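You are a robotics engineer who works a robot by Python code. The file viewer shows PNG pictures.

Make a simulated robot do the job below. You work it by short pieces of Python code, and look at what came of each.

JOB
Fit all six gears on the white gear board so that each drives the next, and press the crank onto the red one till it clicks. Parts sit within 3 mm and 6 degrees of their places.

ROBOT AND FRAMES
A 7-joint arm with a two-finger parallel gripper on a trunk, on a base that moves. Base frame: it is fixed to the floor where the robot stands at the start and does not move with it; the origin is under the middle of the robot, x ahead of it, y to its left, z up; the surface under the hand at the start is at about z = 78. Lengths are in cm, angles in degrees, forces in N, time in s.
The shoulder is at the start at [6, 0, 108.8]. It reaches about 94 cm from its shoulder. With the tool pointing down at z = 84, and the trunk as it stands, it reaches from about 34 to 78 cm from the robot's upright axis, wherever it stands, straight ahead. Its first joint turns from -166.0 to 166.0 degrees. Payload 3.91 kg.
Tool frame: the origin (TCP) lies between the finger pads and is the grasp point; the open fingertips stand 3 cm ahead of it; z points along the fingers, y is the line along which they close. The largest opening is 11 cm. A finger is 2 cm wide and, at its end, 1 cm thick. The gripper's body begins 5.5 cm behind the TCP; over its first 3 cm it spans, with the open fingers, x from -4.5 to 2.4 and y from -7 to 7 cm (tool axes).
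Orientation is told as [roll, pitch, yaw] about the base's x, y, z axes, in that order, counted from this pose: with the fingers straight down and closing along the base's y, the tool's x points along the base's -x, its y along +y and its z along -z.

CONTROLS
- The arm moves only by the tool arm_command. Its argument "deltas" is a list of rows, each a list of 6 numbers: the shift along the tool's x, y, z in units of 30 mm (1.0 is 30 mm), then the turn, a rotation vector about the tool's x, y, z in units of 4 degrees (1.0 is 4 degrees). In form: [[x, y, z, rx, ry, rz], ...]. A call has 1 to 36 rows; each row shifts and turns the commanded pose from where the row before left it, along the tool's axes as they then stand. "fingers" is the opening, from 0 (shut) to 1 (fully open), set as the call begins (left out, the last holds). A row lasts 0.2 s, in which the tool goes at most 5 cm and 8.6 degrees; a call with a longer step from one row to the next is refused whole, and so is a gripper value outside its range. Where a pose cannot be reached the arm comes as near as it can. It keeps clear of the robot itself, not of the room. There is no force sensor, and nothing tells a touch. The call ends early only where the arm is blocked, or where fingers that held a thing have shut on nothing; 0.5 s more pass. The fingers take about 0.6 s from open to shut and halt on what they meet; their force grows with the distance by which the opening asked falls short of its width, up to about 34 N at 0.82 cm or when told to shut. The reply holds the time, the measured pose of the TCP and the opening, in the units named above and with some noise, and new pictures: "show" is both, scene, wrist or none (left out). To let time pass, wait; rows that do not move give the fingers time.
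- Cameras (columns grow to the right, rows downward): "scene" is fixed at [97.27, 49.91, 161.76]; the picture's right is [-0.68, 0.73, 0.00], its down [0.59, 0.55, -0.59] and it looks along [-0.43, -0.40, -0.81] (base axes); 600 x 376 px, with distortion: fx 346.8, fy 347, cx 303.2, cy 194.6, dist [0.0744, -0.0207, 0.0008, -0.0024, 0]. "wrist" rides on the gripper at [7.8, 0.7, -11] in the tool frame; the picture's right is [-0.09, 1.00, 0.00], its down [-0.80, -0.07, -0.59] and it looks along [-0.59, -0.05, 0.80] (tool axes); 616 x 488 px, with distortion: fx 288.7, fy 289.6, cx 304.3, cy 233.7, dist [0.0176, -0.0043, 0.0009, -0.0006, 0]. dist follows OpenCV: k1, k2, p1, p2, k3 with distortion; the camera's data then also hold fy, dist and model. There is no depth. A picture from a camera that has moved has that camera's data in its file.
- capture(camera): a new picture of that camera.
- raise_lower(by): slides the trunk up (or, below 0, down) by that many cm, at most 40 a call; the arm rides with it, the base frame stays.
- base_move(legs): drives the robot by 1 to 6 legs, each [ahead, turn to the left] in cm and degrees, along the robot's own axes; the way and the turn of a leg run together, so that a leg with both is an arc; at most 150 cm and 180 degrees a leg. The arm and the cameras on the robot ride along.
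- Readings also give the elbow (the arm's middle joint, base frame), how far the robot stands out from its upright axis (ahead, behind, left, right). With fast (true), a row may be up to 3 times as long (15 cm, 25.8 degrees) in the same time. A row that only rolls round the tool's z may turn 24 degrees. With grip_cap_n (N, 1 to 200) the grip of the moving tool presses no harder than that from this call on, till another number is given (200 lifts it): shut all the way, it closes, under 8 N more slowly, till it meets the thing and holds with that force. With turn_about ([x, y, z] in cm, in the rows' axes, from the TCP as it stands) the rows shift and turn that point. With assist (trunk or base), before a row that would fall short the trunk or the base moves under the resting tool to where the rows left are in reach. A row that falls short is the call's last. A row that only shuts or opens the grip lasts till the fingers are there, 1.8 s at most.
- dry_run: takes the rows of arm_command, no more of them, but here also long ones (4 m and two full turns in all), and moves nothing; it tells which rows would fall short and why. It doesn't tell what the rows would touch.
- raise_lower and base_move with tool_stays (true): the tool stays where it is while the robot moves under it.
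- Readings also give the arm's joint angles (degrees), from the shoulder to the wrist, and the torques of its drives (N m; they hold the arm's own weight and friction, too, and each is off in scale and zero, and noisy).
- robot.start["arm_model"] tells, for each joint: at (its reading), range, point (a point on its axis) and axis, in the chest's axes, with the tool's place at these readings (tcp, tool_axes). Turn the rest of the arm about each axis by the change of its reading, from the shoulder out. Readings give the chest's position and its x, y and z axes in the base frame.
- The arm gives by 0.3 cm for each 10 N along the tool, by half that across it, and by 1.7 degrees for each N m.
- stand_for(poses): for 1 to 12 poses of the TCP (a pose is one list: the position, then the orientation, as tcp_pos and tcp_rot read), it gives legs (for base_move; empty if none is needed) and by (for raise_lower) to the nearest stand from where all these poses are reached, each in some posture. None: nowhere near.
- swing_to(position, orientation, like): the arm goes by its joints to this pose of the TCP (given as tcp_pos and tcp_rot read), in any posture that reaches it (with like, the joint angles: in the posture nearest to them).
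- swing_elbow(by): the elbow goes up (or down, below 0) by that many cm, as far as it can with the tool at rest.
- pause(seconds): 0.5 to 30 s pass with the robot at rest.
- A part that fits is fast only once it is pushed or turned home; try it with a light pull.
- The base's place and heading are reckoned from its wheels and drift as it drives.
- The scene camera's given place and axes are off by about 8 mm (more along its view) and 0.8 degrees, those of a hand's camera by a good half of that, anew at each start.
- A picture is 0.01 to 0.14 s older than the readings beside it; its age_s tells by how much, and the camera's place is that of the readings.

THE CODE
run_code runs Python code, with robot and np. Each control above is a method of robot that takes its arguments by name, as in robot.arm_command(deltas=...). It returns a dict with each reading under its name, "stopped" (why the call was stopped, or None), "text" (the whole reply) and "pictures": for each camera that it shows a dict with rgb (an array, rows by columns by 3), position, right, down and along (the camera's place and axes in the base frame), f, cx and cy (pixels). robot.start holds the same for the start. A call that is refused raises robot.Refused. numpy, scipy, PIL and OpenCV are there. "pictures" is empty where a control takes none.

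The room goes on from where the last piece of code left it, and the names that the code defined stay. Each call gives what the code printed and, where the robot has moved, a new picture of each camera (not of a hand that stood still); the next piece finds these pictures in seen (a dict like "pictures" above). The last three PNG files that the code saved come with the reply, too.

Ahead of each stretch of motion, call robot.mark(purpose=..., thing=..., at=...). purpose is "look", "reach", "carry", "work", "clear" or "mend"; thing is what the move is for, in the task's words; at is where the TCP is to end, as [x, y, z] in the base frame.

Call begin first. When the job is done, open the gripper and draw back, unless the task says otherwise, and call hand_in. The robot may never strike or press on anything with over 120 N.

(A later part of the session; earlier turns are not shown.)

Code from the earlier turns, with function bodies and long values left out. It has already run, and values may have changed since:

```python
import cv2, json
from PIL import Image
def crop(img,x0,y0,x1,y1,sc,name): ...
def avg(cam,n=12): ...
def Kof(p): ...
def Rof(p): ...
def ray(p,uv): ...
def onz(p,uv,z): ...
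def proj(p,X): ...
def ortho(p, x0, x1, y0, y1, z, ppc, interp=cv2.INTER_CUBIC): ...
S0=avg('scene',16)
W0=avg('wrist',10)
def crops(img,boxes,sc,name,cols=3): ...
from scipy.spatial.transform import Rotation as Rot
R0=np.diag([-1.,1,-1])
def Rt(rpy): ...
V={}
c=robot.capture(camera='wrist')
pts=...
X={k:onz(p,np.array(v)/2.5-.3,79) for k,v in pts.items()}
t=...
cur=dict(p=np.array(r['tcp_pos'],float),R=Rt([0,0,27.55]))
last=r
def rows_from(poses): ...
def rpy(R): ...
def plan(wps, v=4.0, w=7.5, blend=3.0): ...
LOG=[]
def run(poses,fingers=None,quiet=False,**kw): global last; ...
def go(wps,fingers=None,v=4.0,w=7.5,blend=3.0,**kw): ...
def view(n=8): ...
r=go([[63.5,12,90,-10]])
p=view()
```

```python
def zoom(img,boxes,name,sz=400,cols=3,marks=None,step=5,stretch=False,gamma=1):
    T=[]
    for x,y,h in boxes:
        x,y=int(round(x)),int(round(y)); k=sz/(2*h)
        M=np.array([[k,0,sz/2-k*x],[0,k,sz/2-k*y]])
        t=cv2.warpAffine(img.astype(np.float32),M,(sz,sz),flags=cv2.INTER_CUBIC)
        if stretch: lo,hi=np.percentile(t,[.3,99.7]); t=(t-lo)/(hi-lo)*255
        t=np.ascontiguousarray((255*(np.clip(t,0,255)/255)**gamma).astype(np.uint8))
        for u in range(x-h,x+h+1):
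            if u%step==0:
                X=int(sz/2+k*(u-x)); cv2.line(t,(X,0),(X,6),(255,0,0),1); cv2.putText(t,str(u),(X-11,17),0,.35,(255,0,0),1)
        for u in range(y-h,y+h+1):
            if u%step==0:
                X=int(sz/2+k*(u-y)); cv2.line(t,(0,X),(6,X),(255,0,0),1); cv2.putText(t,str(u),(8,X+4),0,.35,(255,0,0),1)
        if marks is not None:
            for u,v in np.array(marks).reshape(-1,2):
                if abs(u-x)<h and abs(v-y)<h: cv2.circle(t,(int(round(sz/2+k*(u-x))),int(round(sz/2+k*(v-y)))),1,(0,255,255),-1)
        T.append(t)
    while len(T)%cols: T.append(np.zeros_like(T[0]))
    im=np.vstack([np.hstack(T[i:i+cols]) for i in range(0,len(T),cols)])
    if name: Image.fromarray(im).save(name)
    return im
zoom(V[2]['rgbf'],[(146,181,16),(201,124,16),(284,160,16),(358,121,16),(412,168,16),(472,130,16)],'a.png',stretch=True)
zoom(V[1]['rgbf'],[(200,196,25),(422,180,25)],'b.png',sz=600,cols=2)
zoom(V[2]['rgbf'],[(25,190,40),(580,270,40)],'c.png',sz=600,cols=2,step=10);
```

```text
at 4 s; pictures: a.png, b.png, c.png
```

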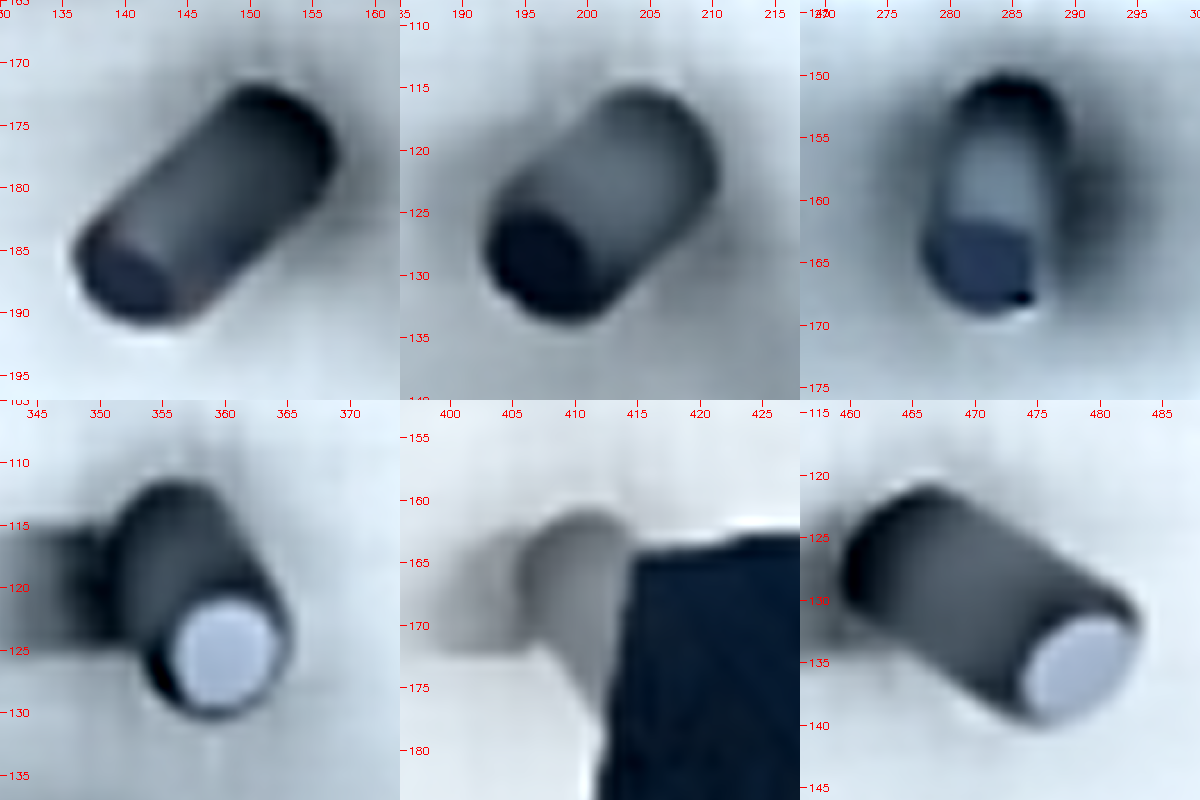

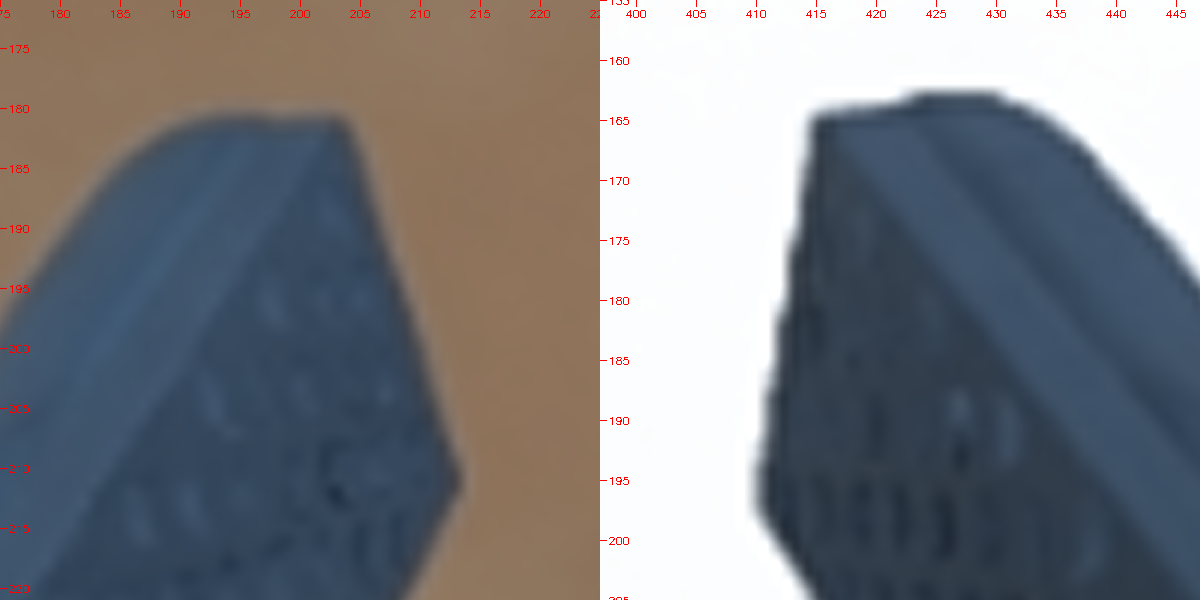

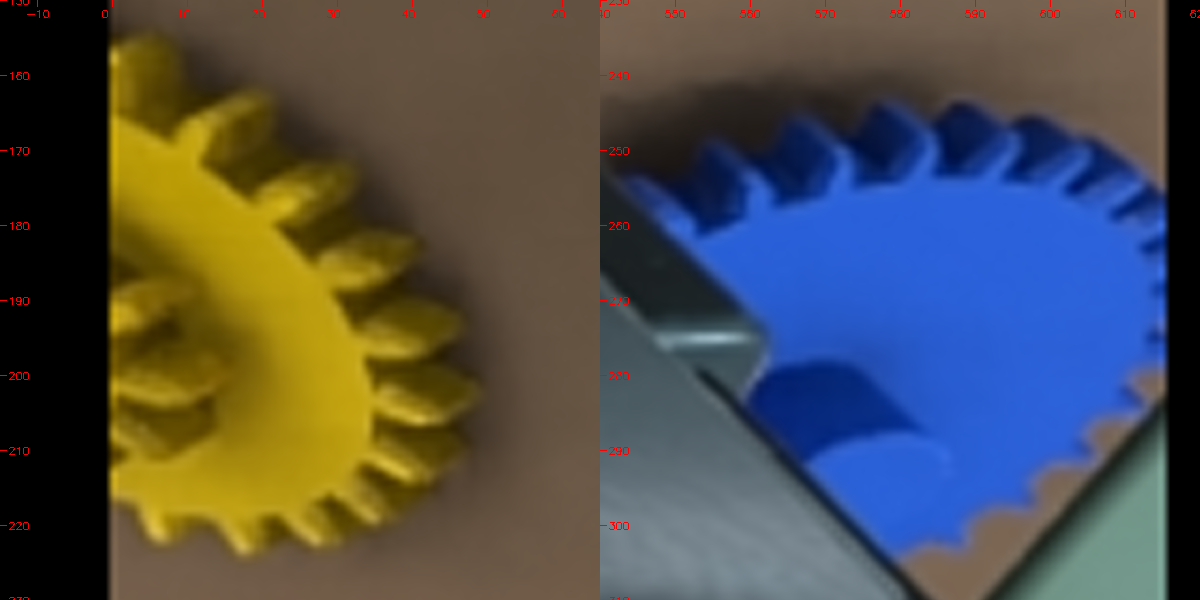

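```python
from scipy.optimize import least_squares
from scipy.ndimage import map_coordinates, gaussian_filter
V[0]=W0; V[0]['tcp']=np.array(robot.start['tcp_pos']); V[0]['rot']=np.array(robot.start['tcp_rot'])
for k in (0,1,2):
    R=Rt(V[k]['rot']); print(k,(R.T@(V[k]['position']-V[k]['tcp'])).round(3),(R.T@Rof(V[k])).T.round(4).tolist())
tn=np.mean([Rt(V[k]['rot']).T@(V[k]['position']-V[k]['tcp']) for k in (0,1,2)],0)
Rn=Rot.from_matrix([Rt(V[k]['rot']).T@Rof(V[k]) for k in (0,1,2)]).mean().as_matrix()
def E(v): return cv2.Rodrigues(np.radians(np.array(v,float)))[0]
def fproj(c,p=W0):
    a=c[...,0]/c[...,2]; b=c[...,1]/c[...,2]; r2=a*a+b*b; k1,k2,p1,p2,k3=p['dist']; f=1+k1*r2+k2*r2**2
    return np.stack([(a*f+2*p1*a*b+p2*(r2+2*a*a))*p['f']+p['cx'],(b*f+p1*(r2+2*b*b)+2*p2*a*b)*p['fy']+p['cy']],-1)
fpx=np.array([(203.7,180.6),(213.5,211.3),(414.7,164.2),(409.8,197.0)])
def fpts(w,h,z): return np.array([(w,-h,z),(-w,-h,z),(w,h,z),(-w,h,z)])
print(fproj((fpts(1,5.5,3)-tn)@Rn))
def res(x): return np.r_[(fproj((fpts(x[6],5.5,3)-tn-x[:3])@(E(x[3:6])@Rn))-fpx).ravel()/.4,x[:3]/.4,x[3:6]/.45]
o=least_squares(res,np.r_[np.zeros(6),1]); print(o.x.round(3),o.fun.round(2))
```

```text
0 [  7.721   0.84  -10.993] [[-0.0884, 0.9961, -0.0007], [-0.8017, -0.0716, -0.5932], [-0.591, -0.0519, 0.8049]]
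1 [  7.714   0.79  -10.962] [[-0.091, 0.9958, 0.0036], [-0.8015, -0.0711, -0.5937], [-0.591, -0.0569, 0.8046]]
2 [  7.948   0.747 -10.935] [[-0.0862, 0.9963, 0.0004], [-0.8006, -0.0692, -0.5952], [-0.593, -0.0516, 0.8035]]
[[199.33502169 188.90485415]
 [209.86235346 219.81332584]
 [406.60330137 172.15839433]
 [402.24399966 205.40095636]]
[-0.436 -0.33  -0.007  0.184 -0.116 -0.15   0.954] [-0.07  0.23  0.1  -0.11  0.02 -0.16 -0.09  0.09 -1.09 -0.82 -0.02  0.41
 -0.26 -0.33]
at 4 s; pictures: none, as the robot has not moved
```

```python
tn=np.array([7.8,.72,-11.]); 
a_=np.arctan2(.0886,.996); rr=np.array([-np.sin(a_),np.cos(a_),0]); al=np.array([-.5942*np.cos(a_),-.5942*np.sin(a_),np.sqrt(1-.5942**2)]); Rn=np.array([rr,np.cross(al,rr),al]).T
def Ron(p): return Rot.from_matrix(Rof(p)).as_matrix()
def toolpose(p):
    if 'tp' not in p:
        R=Ron(p)@Rn.T; p['tp']=(p['position']-R@tn,R)
    return p['tp']
for k in (0,1,2): t,R=toolpose(V[k]); print(k,t.round(2),rpy(R).round(2),V[k]['tcp'],V[k]['rot'])
Q={'he':np.array([-.436,-.33,0,.18,-.12,-.15]),'fw':np.array([.95,3.0]),'board':np.array([63.4,11.3,-14.8,8.45,16.0]),'zb':np.array([79.]),'zt':np.array([78.]),'pr':np.array([.4,.3,.15])}
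for i,(x,y) in enumerate([(62.7,-1.9),(59.8,4.6),(63.8,9.7),(62.4,15.6),(67.2,19.3),(65.1,23.3)]): Q['p%d'%(i+1)]=np.array([x,y,80.8])
def tool(Q,k):
    t,R=toolpose(V[k]); n=Q.get('v%d'%k)
    if n is not None: t=t+n[:3]; R=E(n[3:])@R
    return t,R
def cam(Q,k):
    if k=='T': return tn+Q['he'][:3],E(Q['he'][3:])@Rn
    if k=='S': return S0['position']+Q['S'][:3],E(Q['S'][3:])@RS0
    t,R=tool(Q,k); return t+R@(tn+Q['he'][:3]),R@E(Q['he'][3:])@Rn
RS0=Ron(S0); Q['S']=np.zeros(6)
def pj(Q,k,X): c,R=cam(Q,k); return fproj((np.asarray(X,float)-c)@R,S0 if k=='S' else W0)
def pic(k,base=None):
    p=dict(base if base is not None else (S0 if k=='S' else V[k])); c,R=cam(Q,k); p.update(position=c,right=R[:,0],down=R[:,1],along=R[:,2]); return p
def solve(Q,keys,fns,loss='soft_l1'):
    ix=np.cumsum([0]+[len(Q[k]) for k in keys])
    def un(x):
        q=dict(Q); q.update({k:x[ix[i]:ix[i+1]] for i,k in enumerate(keys)}); return q
    def f(x):
        q=un(x); return np.concatenate([np.ravel(g(q)) for g in fns])
    o=least_squares(f,np.concatenate([Q[k] for k in keys]),loss=loss,f_scale=1.5)
    Q.update(un(o.x)); sd=np.sqrt(np.diag(np.linalg.pinv(o.jac.T@o.jac)))
    return {k:sd[ix[i]:ix[i+1]] for i,k in enumerate(keys)},o
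def bpt(q,a,b,z=None):
    x,y,th,ha,hb=q['board']; th=np.radians(th); a=np.asarray(a,float)*ha; b=np.asarray(b,float)*hb; a,b=np.broadcast_arrays(a,b)
    return np.stack([x+a*np.cos(th)-b*np.sin(th),y+a*np.sin(th)+b*np.cos(th),np.zeros_like(a)+(q['zb'][0] if z is None else z)],-1)
def ptobs(k,fn,uv,s): return lambda q:(pj(q,k,fn(q))-np.array(uv))/s
top=lambda i:(lambda q:q['p%d'%i]); bas=lambda i:(lambda q:np.r_[q['p%d'%i][:2],q['zb']])
cor=lambda a,b:(lambda q:bpt(q,a,b))
OBS={}
OBS['fing']=lambda q:np.r_[(pj(q,'T',fpts(q['fw'][0],5.5,q['fw'][1]))-fpx).ravel()/.4,q['he'][:3]/.4,q['he'][3:]/.45,(q['fw'][1]-3)/.05]
for i,uv in {1:(140.2,187.6),2:(196,128.6),3:(282.8,165.3),4:(360.1,125.1),6:(478.2,135.2)}.items(): OBS['t2',i]=ptobs(2,top(i),uv,.3)
for i,uv in {1:(151.8,176.5),2:(205,120.2),3:(284.7,154.4),4:(355.6,116.9),5:(410.2,165.2),6:(465.2,126.2)}.items(): OBS['b2',i]=ptobs(2,bas(i),uv,.5)
for i,uv in {1:(298+17/12.5-.5,70+32/12.5-.5),2:(358+41/12.5-.5,68+14/12.5-.5),3:(378+36/12.5-.5,118+45/12.5-.5)}.items(): OBS['t1',i]=ptobs(1,top(i),uv,.4)
for i,uv in {3:(378-3/12.5-.5,118-13/12.5-.5),4:(424-18/12.5-.5,126-12/12.5-.5),6:(457-13/12.5-.5,166-10/12.5-.5)}.items(): OBS['b1',i]=ptobs(1,bas(i),uv,.6)
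for ab,uv in {(1,-1):(617,234),(1,1):(1041,562),(-1,1):(1289,355)}.items(): OBS['c1',ab]=ptobs(1,cor(*ab),np.array(uv)/2.5-.3,1)
for ab,uv in {(-1,-1):(92,27),(1,-1):(335,588),(-1,1):(1410,24)}.items(): OBS['c2',ab]=ptobs(2,cor(*ab),np.array(uv)/2.5-.3,1)
def addview(k,sp=.03,sr=.06):
    Q['v%d'%k]=np.zeros(6); OBS['v',k]=lambda q:q['v%d'%k]/np.array([sp]*3+[sr]*3)
addview(1);addview(2)
KEYS=['he','fw','board','zb','v1','v2']+['p%d'%i for i in range(1,7)]
OBS['p5']=lambda q:(q['p5'][2]-q['p6'][2])/.1
sd,o=solve(Q,KEYS,list(OBS.values()))
def show(sd):
    for k in sd: print(k,Q[k].round(3),'+-',sd[k].round(3))
show(sd); print(np.abs(o.fun).max(),o.fun.std())
print([np.linalg.norm((Q['p%d'%i]-Q['p%d'%(i+1)])[:2]).round(3) for i in range(1,6)])
```

```text
0 [ 40.08 -24.84 106.82] [ 0.05 -0.04  0.01] [ 40.01 -24.97 106.84] [ 0.  -0.1  0. ]
1 [ 65.18   0.76 106.79] [-0.1  -0.05 27.46] [ 65.12   0.71 106.83] [ 0.1 -0.1 27.6]
2 [63.32 12.11 90.07] [-0.23  0.13 -9.97] [63.44 12.05 90.12] [ -0.2   0.2 -10.1]
he [-0.595 -0.335 -0.052  0.027  0.527 -0.285] +- [0.045 0.049 0.06  0.139 0.163 0.124]
fw [0.95  3.001] +- [0.012 0.05 ]
board [ 63.774  11.382 -14.656   8.395  15.913] +- [0.065 0.071 0.171 0.054 0.078]
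zb [78.902] +- [0.121]
v1 [-0.01  -0.001  0.    -0.002  0.018  0.011] +- [0.03  0.03  0.03  0.059 0.06  0.057]
v2 [ 0.01   0.001 -0.    -0.006 -0.005 -0.003] +- [0.03  0.03  0.03  0.059 0.059 0.056]
p1 [62.972 -1.167 80.963] +- [0.056 0.07  0.112]
p2 [59.997  5.085 81.003] +- [0.048 0.051 0.122]
p3 [63.959 10.031 81.063] +- [0.056 0.041 0.131]
p4 [62.573 15.912 81.026] +- [0.058 0.044 0.161]
p5 [67.381 19.591 80.95 ] +- [0.078 0.067 0.164]
p6 [65.331 23.647 80.95 ] +- [0.067 0.075 0.129]
1.4872332726721451 0.34289253782029383
[np.float64(6.923), np.float64(6.337), np.float64(6.043), np.float64(6.053), np.float64(4.544)]
at 4 s; pictures: none, as the robot has not moved
```

```python
def ring(p,c,z,rs,n=720):
    th=np.arange(n)*2*np.pi/n; rs=np.array(rs)[:,None]
    X=np.stack([c[0]+rs*np.cos(th),c[1]+rs*np.sin(th),np.full((len(rs),n),z)],-1)
    uv=fproj((X-p['position'])@Rof(p),p)
    return np.stack([map_coordinates(p['rgbf'][...,j],[uv[...,1],uv[...,0]],order=3) for j in range(3)],-1)
R_={'y':3.35,'g':2.7,'o':4.8,'r':1.8,'b':4.5,'p':2.1}
C_={'y':(60.5,-15.8),'g':(74.6,-20.5),'o':(79.4,0.2),'r':(87.05,19.6),'b':(83.0,33.4),'p':(71.25,37.5)}
for n in R_:
    a=ring(S0,C_[n],79,R_[n]+np.array([-.1,0,.1])).mean(0); F=np.linalg.norm(np.fft.rfft(a,axis=0),axis=1); F[:7]=0
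    i=np.argsort(-F)[:4]; print(n,i,(F[i]/720).round(1))
t=[ortho(S0,C_[n][0]-h,C_[n][0]+h+.001,C_[n][1]-h,C_[n][1]+h+.001,79,270/h,cv2.INTER_LANCZOS4) for n,h in(('r',3),('p',3),('b',5.4))]
Image.fromarray(np.hstack(t)).save('a.png')
zoom(W0['rgbf'],[(379,225,25),(600,308,25)],'b.png',sz=600,cols=2);
```

```text
y [22 24 21 10] [17.3  8.   7.5  7.2]
g [17 18 11  8] [14.6  5.5  4.   3.4]
o [32 31 33 30] [20.2 14.9  7.7  4. ]
r [11 13 12  9] [10.3  8.5  6.   3.5]
b [29 30 60 31] [15.7 12.4  4.6  3.3]
p [13 15 14 27] [18.  11.5  9.2  3.9]
at 4 s; pictures: a.png, b.png
```

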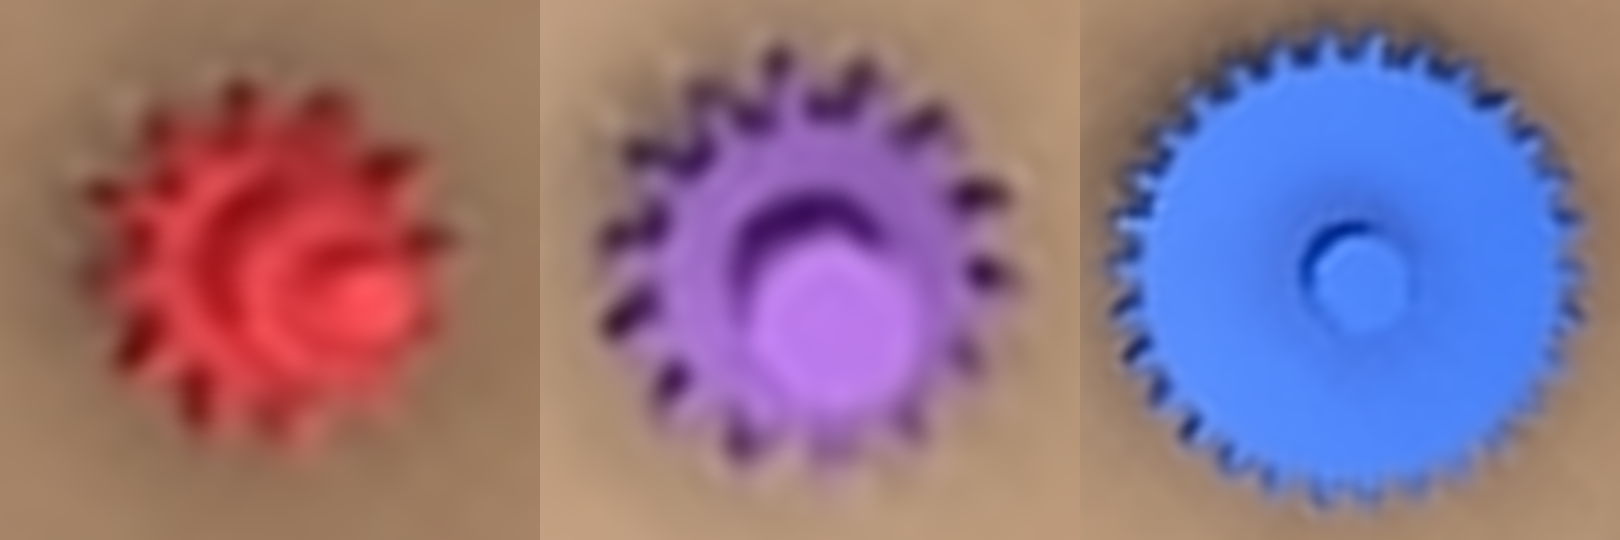

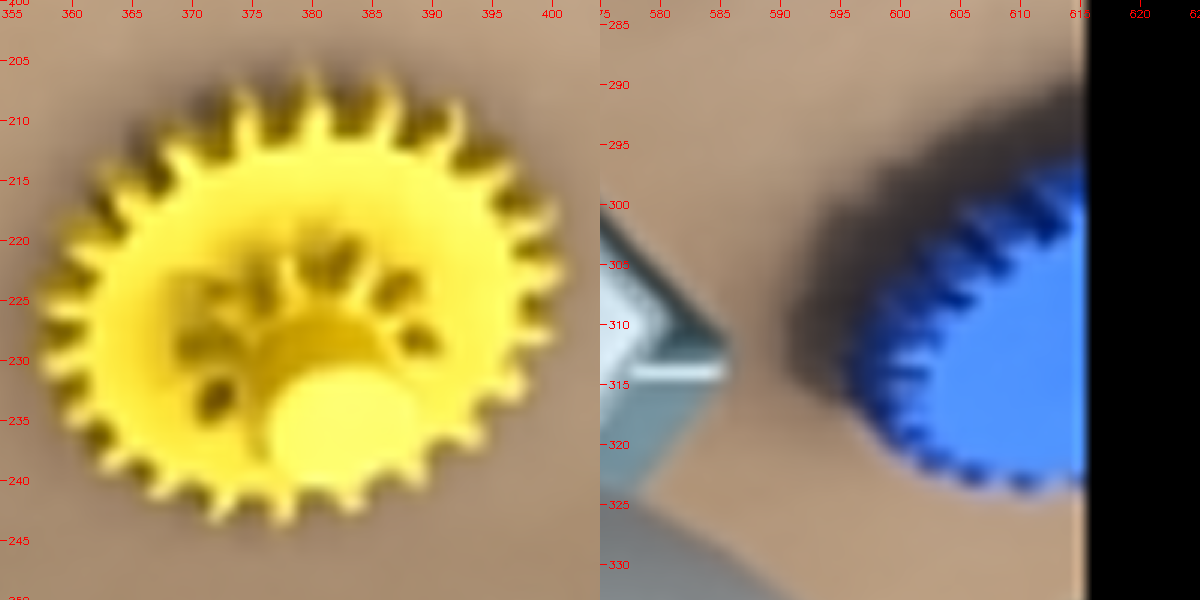

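```python
SO={}
for ab,uv in {(1,-1):(355,277),(1,1):(641,712),(-1,1):(910,543),(-1,-1):(602,155)}.items(): SO[ab]=ptobs('S',cor(*ab),np.array(uv)/5+[159.6,139.6],.7)
for i in range(6): SO[i]=ptobs('S',(lambda i:lambda q:q['p%d'%(i+1)]-[0,0,1.05])(i),np.array([(473,264),(586,291),(598,382),(693,428),(683,526),(766,545)][i])/5+[159.6,139.6],.5)
og=onz(pic(1),np.array([(668,474),(313,252)])/2.5-.3,78.7); print(og)
SO['o']=ptobs('S',lambda q:og[0],np.array((267,484))/5+[159.6,139.6],.7); SO['g']=ptobs('S',lambda q:og[1],np.array((111,227))/5+[159.6,139.6],.7)
SO['pr']=lambda q:q['S']/np.array([.8]*6)
sd,o=solve(Q,['S'],list(SO.values())); show(sd); print(o.fun.round(1))
for n in C_:
    uv=proj(S0,[*C_[n],79]); Q['G'+n]=np.r_[onz(pic('S'),uv,79.8 if n=='b' else 78.9)[:2],0]; print(n,Q['G'+n])
tgt=[*Q['Gr'][:2],88.5]
print(robot.dry_run(deltas=rows_from(plan([tgt+[10]])))['text'])
robot.mark(purpose='reach',thing='red gear',at=[float(a) for a in tgt])
go([tgt+[10]],fingers=.45)
p=view(); crop(p['rgb'],150,0,616,300,3,'a.png')
```

```text
[[ 79.41463613   0.2584019   78.7       ]
 [ 74.58120679 -19.92878042  78.7       ]]
S [ 0.185  0.113 -0.259 -0.082 -0.647 -0.814] +- [0.624 0.494 0.56  0.345 0.415 0.224]
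[-0.3  0.7  0.1  0.4  0.6  0.  -0.6  0.5 -0.5  0.  -0.7 -0.2 -0.1 -0.1
 -0.1 -0.5 -0.1  0.3  0.3  0.7  0.8 -2.6  1.  -0.5  0.2  0.1 -0.3 -0.1
 -0.8 -1. ]
y [ 60.90161377 -14.90465243   0.        ]
g [ 74.80616725 -19.91533365   0.        ]
o [79.87508443  0.61983784  0.        ]
r [87.76535315 19.8196642   0.        ]
b [84.08084892 33.82835925  0.        ]
p [72.32690267 37.92136664  0.        ]
every row is in reach
t 6.1 cmd [87.77 19.82 88.5 ] [ 0.  0. 10.] err [-0.17  0.02 -0.1 ] rot [0.0, 0.3, 9.9] grip 4.97 tq [-0.42, -27.25, -0.79, -5.89, 0.2, -0.13, -0.03]
view 3
at 6 s; pictures: scene, wrist, a.png
```

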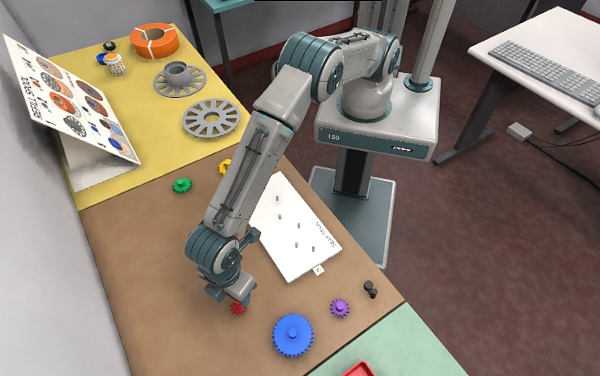

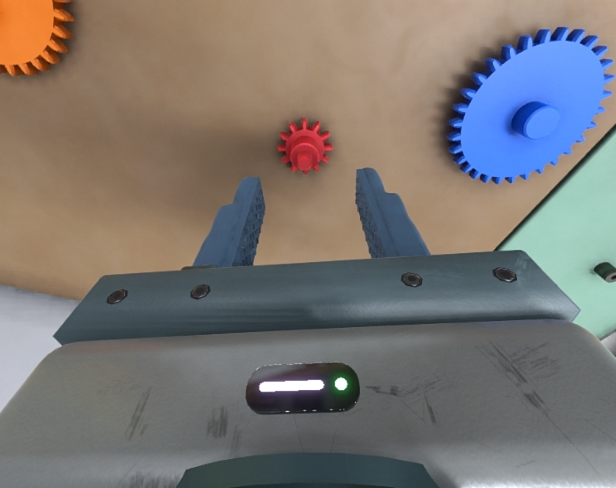

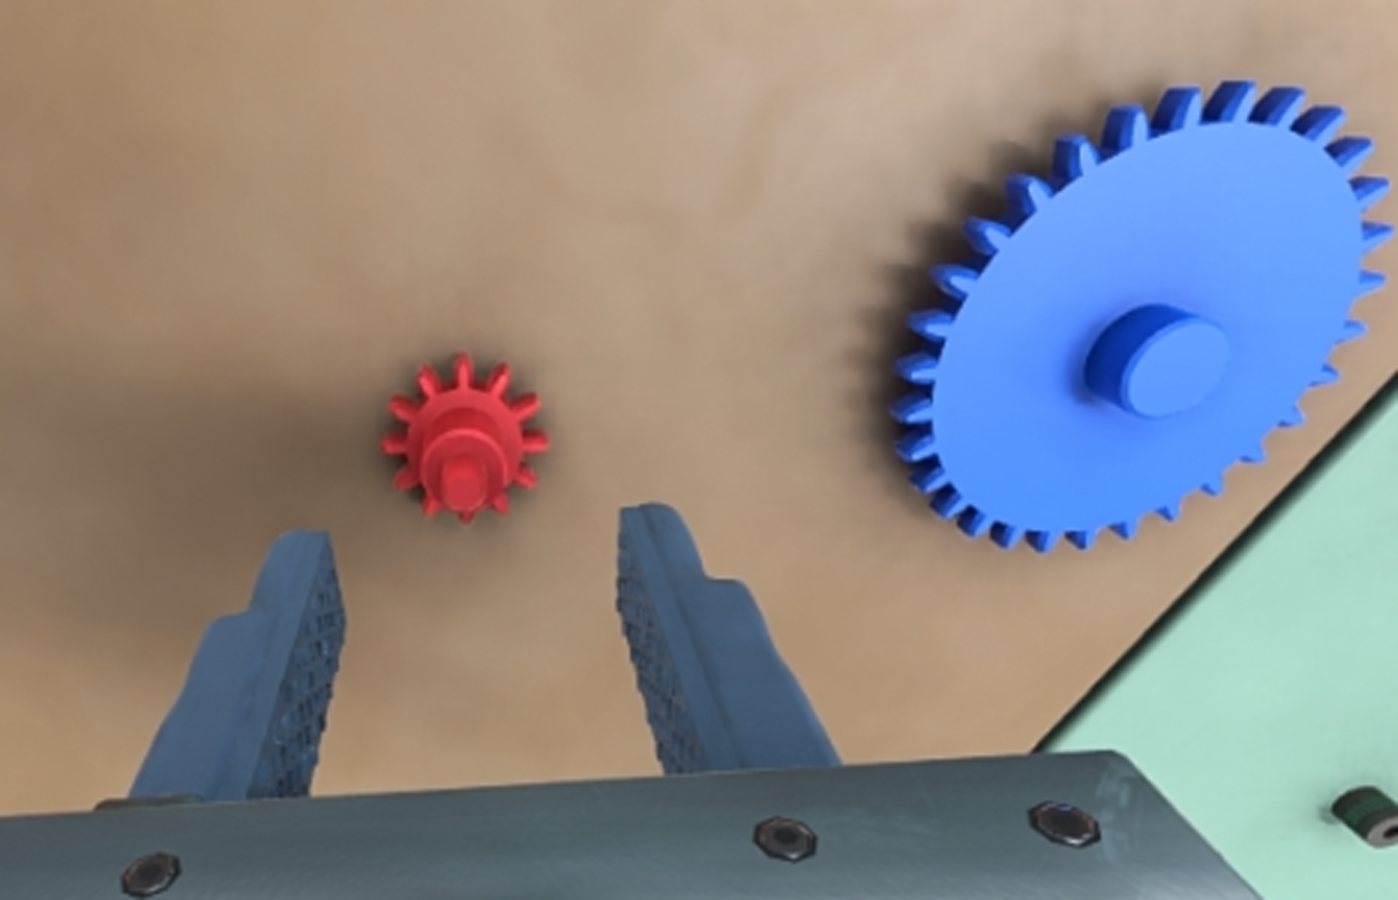

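```python
zoom(V[3]['rgbf'],[(305,147,32),(530,108,88)],'a.png',sz=800,cols=2,step=10)
g=V[3]['rgbf'][...,:1].repeat(3,2); g2=V[3]['rgbf'][...,1:2].repeat(3,2)
Image.fromarray(np.hstack([zoom(g,[(305,152,20)],None,sz=700,cols=1,stretch=True),zoom(np.clip(g2,20,90),[(305,152,20)],None,sz=700,cols=1,stretch=True)])).save('b.png')
zoom(V[3]['rgbf'],[(255,192,25),(362,185,25)],'c.png',sz=500,cols=2)
t,R=toolpose(V[3]); print(t,rpy(R))
```

```text
[87.67461041 19.92305135 88.32618297] [-0.016708    0.32470794 10.0862771 ]
at 6 s; pictures: a.png, b.png, c.png
```

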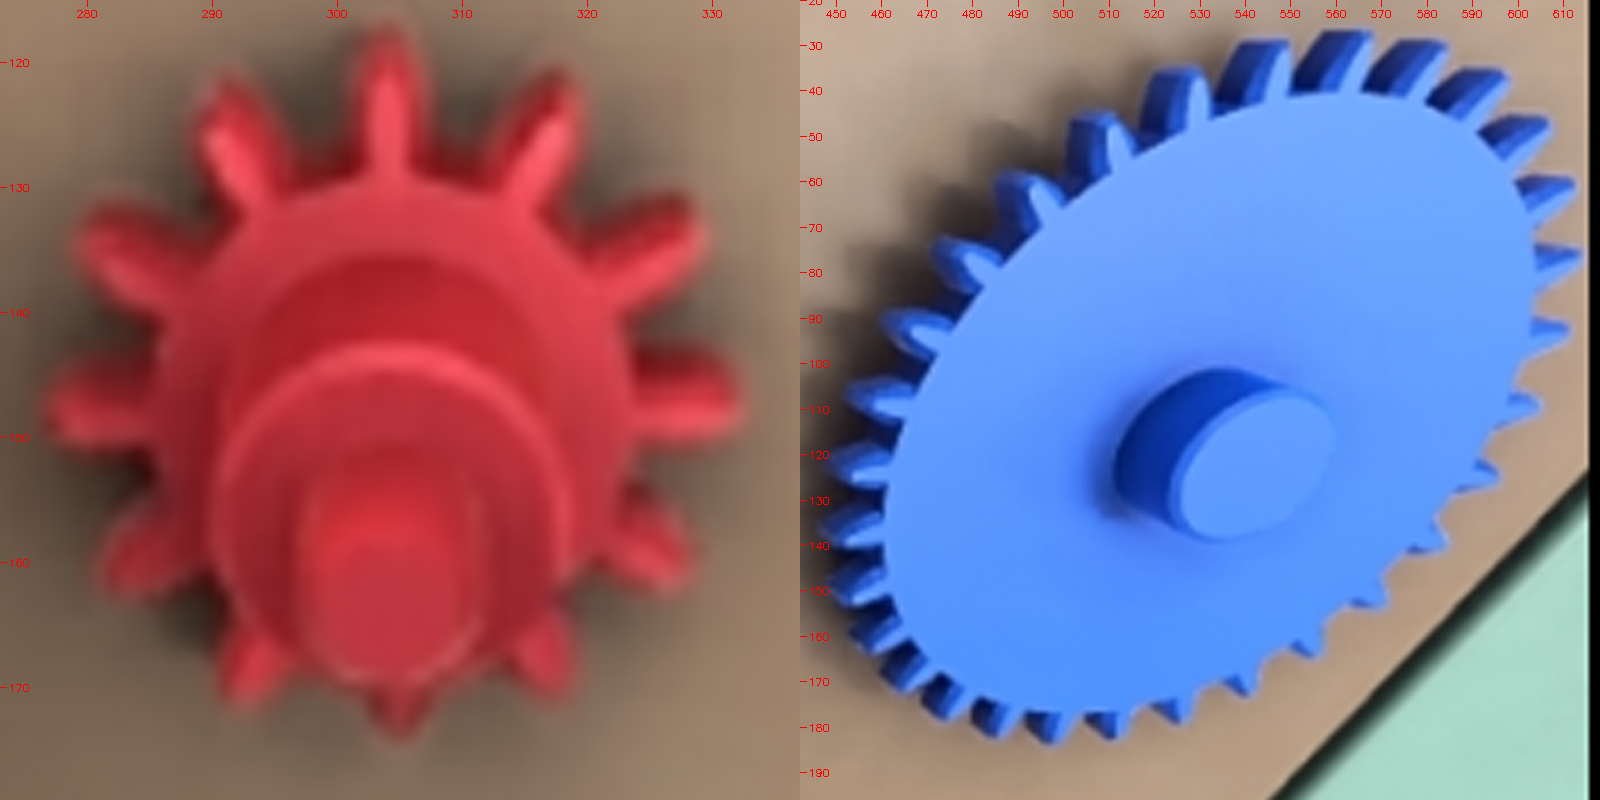

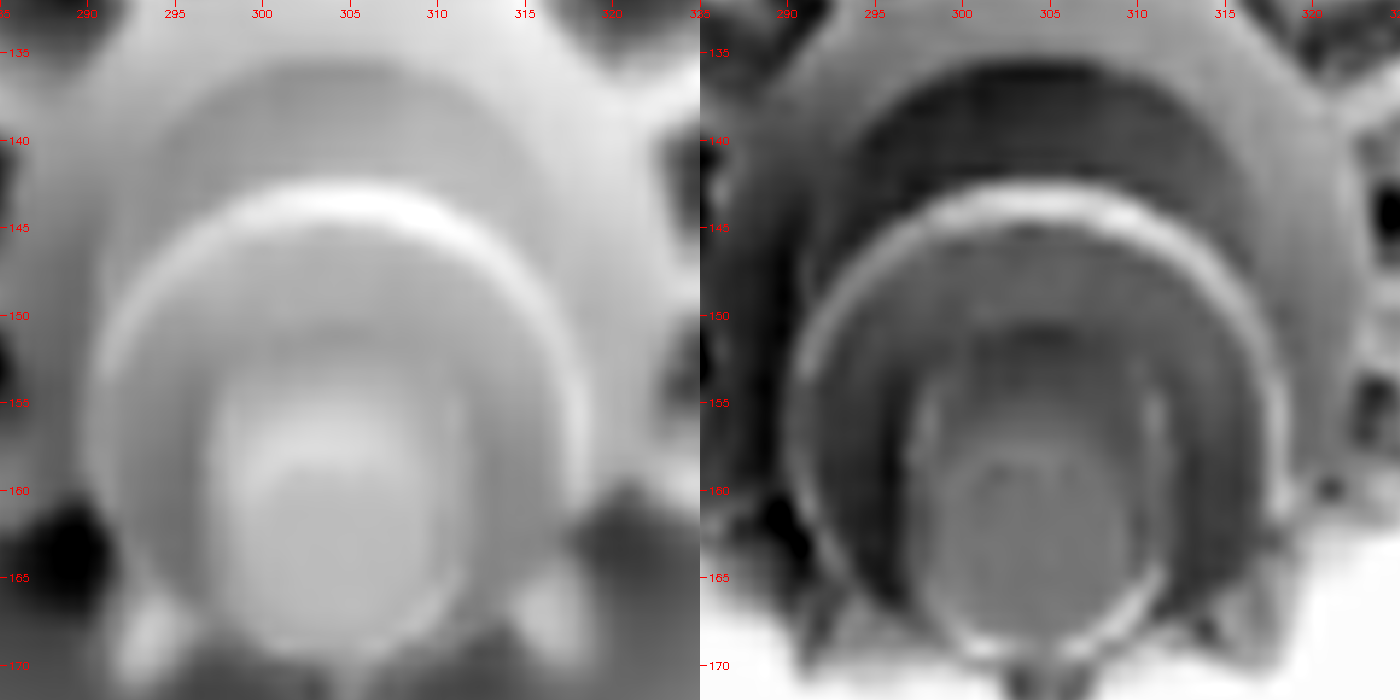

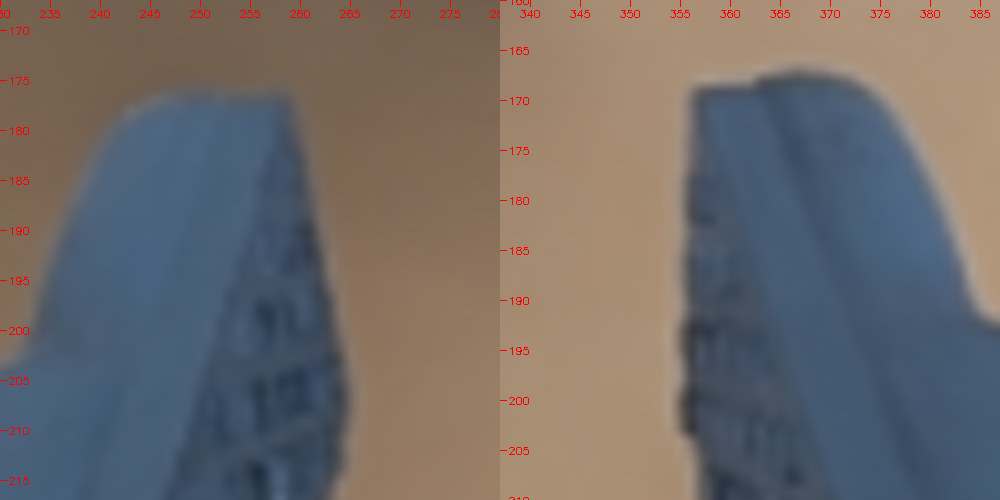

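```python
NT=dict(r=12,g=18,y=22,b=30,o=32,p=14)
_cam=cam
def cam(Q,k):
    if k=='U': c,R=_cam(Q,'T'); return R0@c,R0@R
    return _cam(Q,k)
def pp(p,X): return fproj((np.asarray(X,float)-p['position'])@Rof(p),p)
def samp(img,uv,order=1): return np.stack([map_coordinates(img[...,j],[uv[...,1],uv[...,0]],order=order,mode='nearest') for j in range(3)],-1)
def gR(g): return E([g[4],g[5],0])
def circ(g,r,dz,th): th=np.radians(th); return g[:3]+np.stack([r*np.cos(th),r*np.sin(th),dz+0*th],-1)@gR(g).T
def edges(p,uv,n,rng=2.5):
    t=np.arange(-rng-1,rng+1.01,.25); P=samp(p['rgbf'],uv[:,None]+n[:,None]*t[None,:,None])
    L=P@np.array([.299,.587,.114])
    G=np.abs(gaussian_filter(L,(0,2.4),order=(0,1),mode='nearest'))[:,4:-4]*4; t=t[4:-4]
    i=G.argmax(1); ok=(i>0)&(i<len(t)-1); i=np.clip(i,1,len(t)-2); j=np.arange(len(i))
    a,b,c=G[j,i-1],G[j,i],G[j,i+1]; d=t[i]+.25*np.clip(.5*(a-c)/(a-2*b+c-1e-9),-1,1)
    ok&=(uv[:,0]>4)&(uv[:,0]<p['rgb'].shape[1]-5)&(uv[:,1]>4)
    return uv+n*d[:,None],b*ok
def cedge(p,g,r,dz,th,rng=2.5,thr=4,mask=None):
    th=np.asarray(th,float); uv=pp(p,circ(g,r,dz,th)); tg=pp(p,circ(g,r,dz,th+.5))-uv; n=np.c_[tg[:,1],-tg[:,0]]; n/=np.linalg.norm(n,axis=1,keepdims=True)
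    m,st=edges(p,uv,n,rng); ok=st>thr
    if mask is not None: ok&=map_coordinates(mask.astype(float),[uv[:,1],uv[:,0]],order=0)>.5
    return th[ok],m[ok],n[ok]
def handmask(grip,pad=4):
    m=np.ones((488,616),np.uint8); h=grip/2
    cv2.fillPoly(m,[np.array([(45,340),(88,268),(545,245),(595,320),(616,330),(616,488),(0,488),(0,390)])],0)
    for s_ in(-1,1):
        for z0,z1,t,w in((3.05,1,1.0,1.05),(1.1,-5.5,1.6,1.1)):
            X=np.array([(x,s_*y,z) for x in(-w,w) for y in(h,h+t) for z in(z0,z1)])
            cv2.fillConvexPoly(m,cv2.convexHull(np.round(pj(Q,'T',X)).astype(np.int32)),0)
    return cv2.erode(m,np.ones((2*pad+1,2*pad+1),np.uint8))>0
def alpha(img,n):
    R,G,B=[img[...,j]+4 for j in range(3)]; S=R+G+B; r,g,b=R/S,G/S,B/S
    v,lo,hi={'r':(r-g,.17,.36),'g':(g-r,.05,.33),'y':(g-b,.14,.33),'b':(b-r,.06,.33),'o':(r-b,.27,.50),'p':(b-g,.04,.19)}[n]
    return np.clip((v-lo)/(hi-lo),0,1)
SH=np.array([.27,.2,.07,1.0,.375])  # addendum, half widths (root, tip), thickness, dedendum
def gsd(c,d,g,N,sh):
    R=gR(g); c=(c-g[:3])@R; d=d@R; rp=.15*N; out=None; H=sh[3]
    for z,k in((0,.5),(-.15,1),(-.15-(H-.3)*.25,1),(-.5*H,1),(-.15-(H-.3)*.75,1),(-H+.15,1),(-H,.5)):
        t=(z-c[2])/d[:,2]; x=c[0]+t*d[:,0]; y=c[1]+t*d[:,1]; r=np.hypot(x,y)
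        a=(np.arctan2(y,x)-np.radians(g[3])+np.pi/N)%(2*np.pi/N)-np.pi/N
        u=np.clip((r-rp+.12)/(sh[0]+.12),0,None); w=(sh[1]-(sh[1]-sh[2])*u**1.6)*k
        s_=np.minimum(np.maximum(np.abs(a)*r-w,r-rp-sh[0]+(k<1)*.05),r-rp+sh[4]); out=s_ if out is None else np.minimum(out,s_)
    return out
def silprep(p,n,g,mask=None,band=.45,N=None,sh=None,al=None):
    N=N or NT[n]; sh=SH if sh is None else sh; rp=.15*N; th=np.arange(0,360,5.)
    uv=np.r_[pp(p,circ(g,rp+1,0,th)),pp(p,circ(g,rp+1,-1,th))]; Hh,Ww=p['rgb'].shape[:2]
    x0,y0=np.maximum(uv.min(0).astype(int),1); x1,y1=np.minimum(uv.max(0).astype(int)+1,[Ww-1,Hh-1])
    U,W=np.meshgrid(np.arange(x0,x1),np.arange(y0,y1)); U,W=U.ravel(),W.ravel(); d=ray(p,np.c_[U,W])
    ok=np.abs(gsd(p['position'],d,g,N,sh))<band
    if mask is not None: ok&=mask[W,U]
    return U[ok],W[ok],d[ok],(alpha(p['rgbf'],n) if al is None else al)[W[ok],U[ok]]
def gfit(p,n,g,free=(0,1,3),mask=None,shfree=(),scan=True,root=True,sh=None,prior=None,al=None,verbose=True):
    N=NT[n]; g=np.array(g,float); sh=(SH if sh is None else sh).copy(); free=list(free); shfree=list(shfree); sig=np.linalg.norm(g[:3]-p['position'])/p['f']*.45
    for it in range(3):
        U,W,d,A=silprep(p,n,g,mask,band=.8 if it==0 else .4,sh=sh,al=al)
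        sil=lambda g,sh,s_=sig:(1/(1+np.exp(np.clip(gsd(p['position'],d,g,N,sh)/s_,-30,30)))-A)
        if it==0 and scan:
            c=[]
            for ph in g[3]+np.arange(-2,2)*90/N:
                o=least_squares(lambda x:sil(np.r_[x[:2],g[2],x[2],g[4:]],sh,sig*2),[g[0],g[1],ph],max_nfev=15); c.append((o.cost,o.x))
            g[[0,1,3]]=min(c,key=lambda a:a[0])[1]; continue
        if root:
            th=(g[3]+(np.arange(N)[:,None]+np.array([.4,.5,.6]))*360/N).ravel(); th,m,nn=cedge(p,g,.15*N-sh[4],0,th,2.5,4,mask)
        def un(x): a=g.copy(); b=sh.copy(); a[free]=x[:len(free)]; b[shfree]=x[len(free):]; return a,b
        def f(x):
            a,b=un(x); r=[sil(a,b)/.6]
            if root: r.append(((pp(p,circ(a,.15*N-b[4],0,th))-m)*nn).sum(1)/.3)
            if prior: r.append(prior(a))
            return np.concatenate(r)
        o=least_squares(f,np.r_[g[free],sh[shfree]],loss='soft_l1'); g,sh=un(o.x)
    if verbose: print(n,'g',g.round(3),'sh',sh.round(3),'sd',np.sqrt(np.diag(np.linalg.pinv(o.jac.T@o.jac))).round(3),'rms',sil(g,sh).std().round(3),('edge %.2f/%d'%(np.median(np.abs(o.fun[len(A):len(A)+len(th)]))*.3,len(th))) if root else '')
    return g,sh
def gmarks(p,n,g,hub=(),sh=None,N=None):
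    N=N or NT[n]; sh=SH if sh is None else sh; th=g[3]+np.arange(N)*360/N; rp=.15*N
    L=[circ(g,rp-sh[4],0,th+180/N),circ(g,rp+sh[0]-.05,0,th),circ(g,rp-.1,0,th)]+[circ(g,r,z,np.arange(0,360,20.)) for r,z in hub]
    return pp(p,np.concatenate(L))
p=pic(3); M=handmask(4.97)
gr,_=gfit(p,'r',[87.7,19.8,79,0,0,0],mask=M,shfree=(0,1,2,3,4))
gb,_=gfit(p,'b',[84,33.8,80,0,0,0],mask=M,shfree=(0,1,2,3,4))
gb,_=gfit(p,'b',gb,free=(0,1,2,3,4,5),mask=M,shfree=(0,1,2,3))
zoom(p['rgbf'],[(305,147,32),(530,108,88)],'a.png',sz=800,cols=2,step=10,marks=np.r_[gmarks(p,'r',gr,[(1,0),(1,1.6),(.4,2.8)]),gmarks(p,'b',gb,[(1,0),(1,.8)])]);
```

```text
r g [87.742 19.681 79.     6.275  0.     0.   ] sh [0.182 0.218 0.016 0.945 0.38 ] sd [0.007 0.005 0.193 0.02  0.009 0.026 0.048 0.006] rms 0.116 edge 0.28/35
b g [84.028 33.617 80.    -7.406  0.     0.   ] sh [0.136 0.233 0.041 0.841 0.431] sd [0.002 0.003 0.045 0.007 0.005 0.012 0.013 0.002] rms 0.14 edge 0.16/79
b g [84.075 33.795 79.766 -7.343 -0.351  0.293] sh [0.196 0.254 0.047 0.853 0.375] sd [0.003 0.011 0.015 0.054 0.096 0.092 0.007 0.006 0.011 0.013] rms 0.136 edge 0.10/79
at 6 s; pictures: a.png
```

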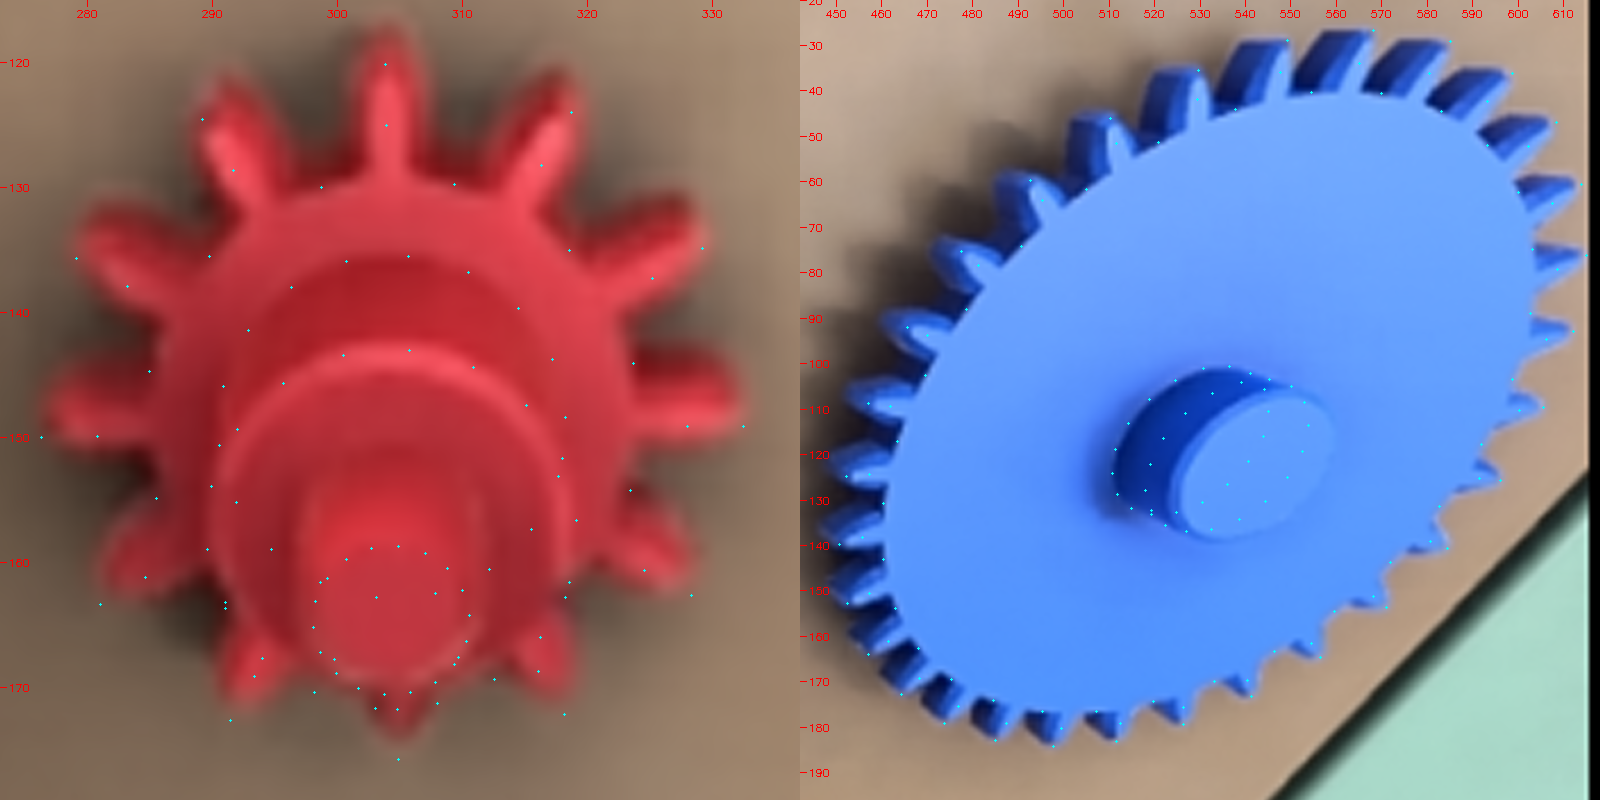

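```python
SH=np.array([.2,.24,.04,.85,.375])
Q['fw']=np.array([.95,3.0,.05])
OBS['fing']=lambda q:np.r_[(pj(q,'T',fpts(q['fw'][0],5.5+q['fw'][2],q['fw'][1]))-fpx).ravel()/.4,(pj(q,'T',fpts(q['fw'][0],2.48+q['fw'][2],q['fw'][1])[[0,2]])-[(259.2,176.2),(356.3,168.7)]).ravel()/.3,q['he'][:3]/.4,q['he'][3:]/.45,(q['fw'][1]-3)/.05]
sd,o=solve(Q,KEYS,list(OBS.values())); show(sd)
p=pic(3)
gb,_=gfit(p,'b',gb,free=(0,1,2,3),mask=M)
go1,_=gfit(pic(1),'o',[79.5,.3,78.8,0,0,0],free=(0,1,2,3))
go3,_=gfit(p,'o',go1,free=(0,1,2,3),mask=M)
go3,_=gfit(p,'o',[79.5,.3,78.8,0,0,0],mask=M)
go1,_=gfit(pic(1),'o',[79.5,.3,78.8,0,0,0])
gg1,_=gfit(pic(1),'g',[74.6,-19.9,78.8,0,0,0])
gy1,_=gfit(pic(1),'y',[60.8,-14.9,78.8,0,0,0])
gy2,_=gfit(pic(2),'y',gy1)
gr,_=gfit(p,'r',[87.7,19.8,78.8,0,0,0],mask=M)
```

```text
he [-0.441 -0.349 -0.303 -0.031  0.442 -0.318] +- [0.059 0.044 0.088 0.133 0.162 0.112]
fw [0.971 3.004 0.103] +- [0.011 0.05  0.022]
board [ 63.684  11.417 -14.626   8.422  15.969] +- [0.069 0.07  0.163 0.055 0.08 ]
zb [79.074] +- [0.128]
v1 [-0.01  -0.     0.001  0.002  0.017  0.011] +- [0.03  0.03  0.03  0.058 0.06  0.057]
v2 [ 0.01   0.    -0.001 -0.007 -0.003 -0.003] +- [0.03  0.03  0.03  0.059 0.059 0.056]
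p1 [62.882 -1.185 81.146] +- [0.06 0.07 0.12]
p2 [59.895  5.082 81.178] +- [0.054 0.051 0.129]
p3 [63.871 10.047 81.238] +- [0.06  0.041 0.137]
p4 [62.478 15.953 81.197] +- [0.063 0.045 0.166]
p5 [67.308 19.652 81.129] +- [0.08  0.068 0.17 ]
p6 [65.245 23.724 81.129] +- [0.069 0.077 0.137]
b g [83.942 33.771 80.054 -7.274 -0.351  0.293] sh [0.2   0.24  0.04  0.85  0.375] sd [0.003 0.007 0.01  0.045] rms 0.138 edge 0.11/79
o g [79.717  0.433 78.921  2.665  0.     0.   ] sh [0.2   0.24  0.04  0.85  0.375] sd [0.025 0.007 0.047 0.149] rms 0.239 edge 0.13/96
o g [79.874  0.287 78.435  3.282  0.     0.   ] sh [0.2   0.24  0.04  0.85  0.375] sd [0.012 0.052 0.069 0.125] rms 0.203 edge 0.17/20
o g [79.818  0.559 78.8    3.035  0.     0.   ] sh [0.2   0.24  0.04  0.85  0.375] sd [0.007 0.008 0.127] rms 0.205 edge 0.13/19
o g [79.778  0.439 78.8    2.75   0.     0.   ] sh [0.2   0.24  0.04  0.85  0.375] sd [0.007 0.007 0.148] rms 0.238 edge 0.19/96
g g [ 74.76  -20.097  78.8    -7.381   0.      0.   ] sh [0.2   0.24  0.04  0.85  0.375] sd [0.007 0.006 0.246] rms 0.134 edge 0.10/53
y g [ 60.781 -15.116  78.8    -1.033   0.      0.   ] sh [0.2   0.24  0.04  0.85  0.375] sd [0.008 0.01  0.258] rms 0.193 edge 0.06/21
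y g [ 6.0804e+01 -1.5049e+01  7.8800e+01  6.4000e-02  0.0000e+00  0.0000e+00] sh [0.2   0.24  0.04  0.85  0.375] sd [0.007 0.008 0.201] rms 0.125 edge 0.08/28
r g [87.757 19.684 78.8    6.29   0.     0.   ] sh [0.2   0.24  0.04  0.85  0.375] sd [0.005 0.005 0.198] rms 0.118 edge 0.16/35
at 6 s; pictures: none, as the robot has not moved
```

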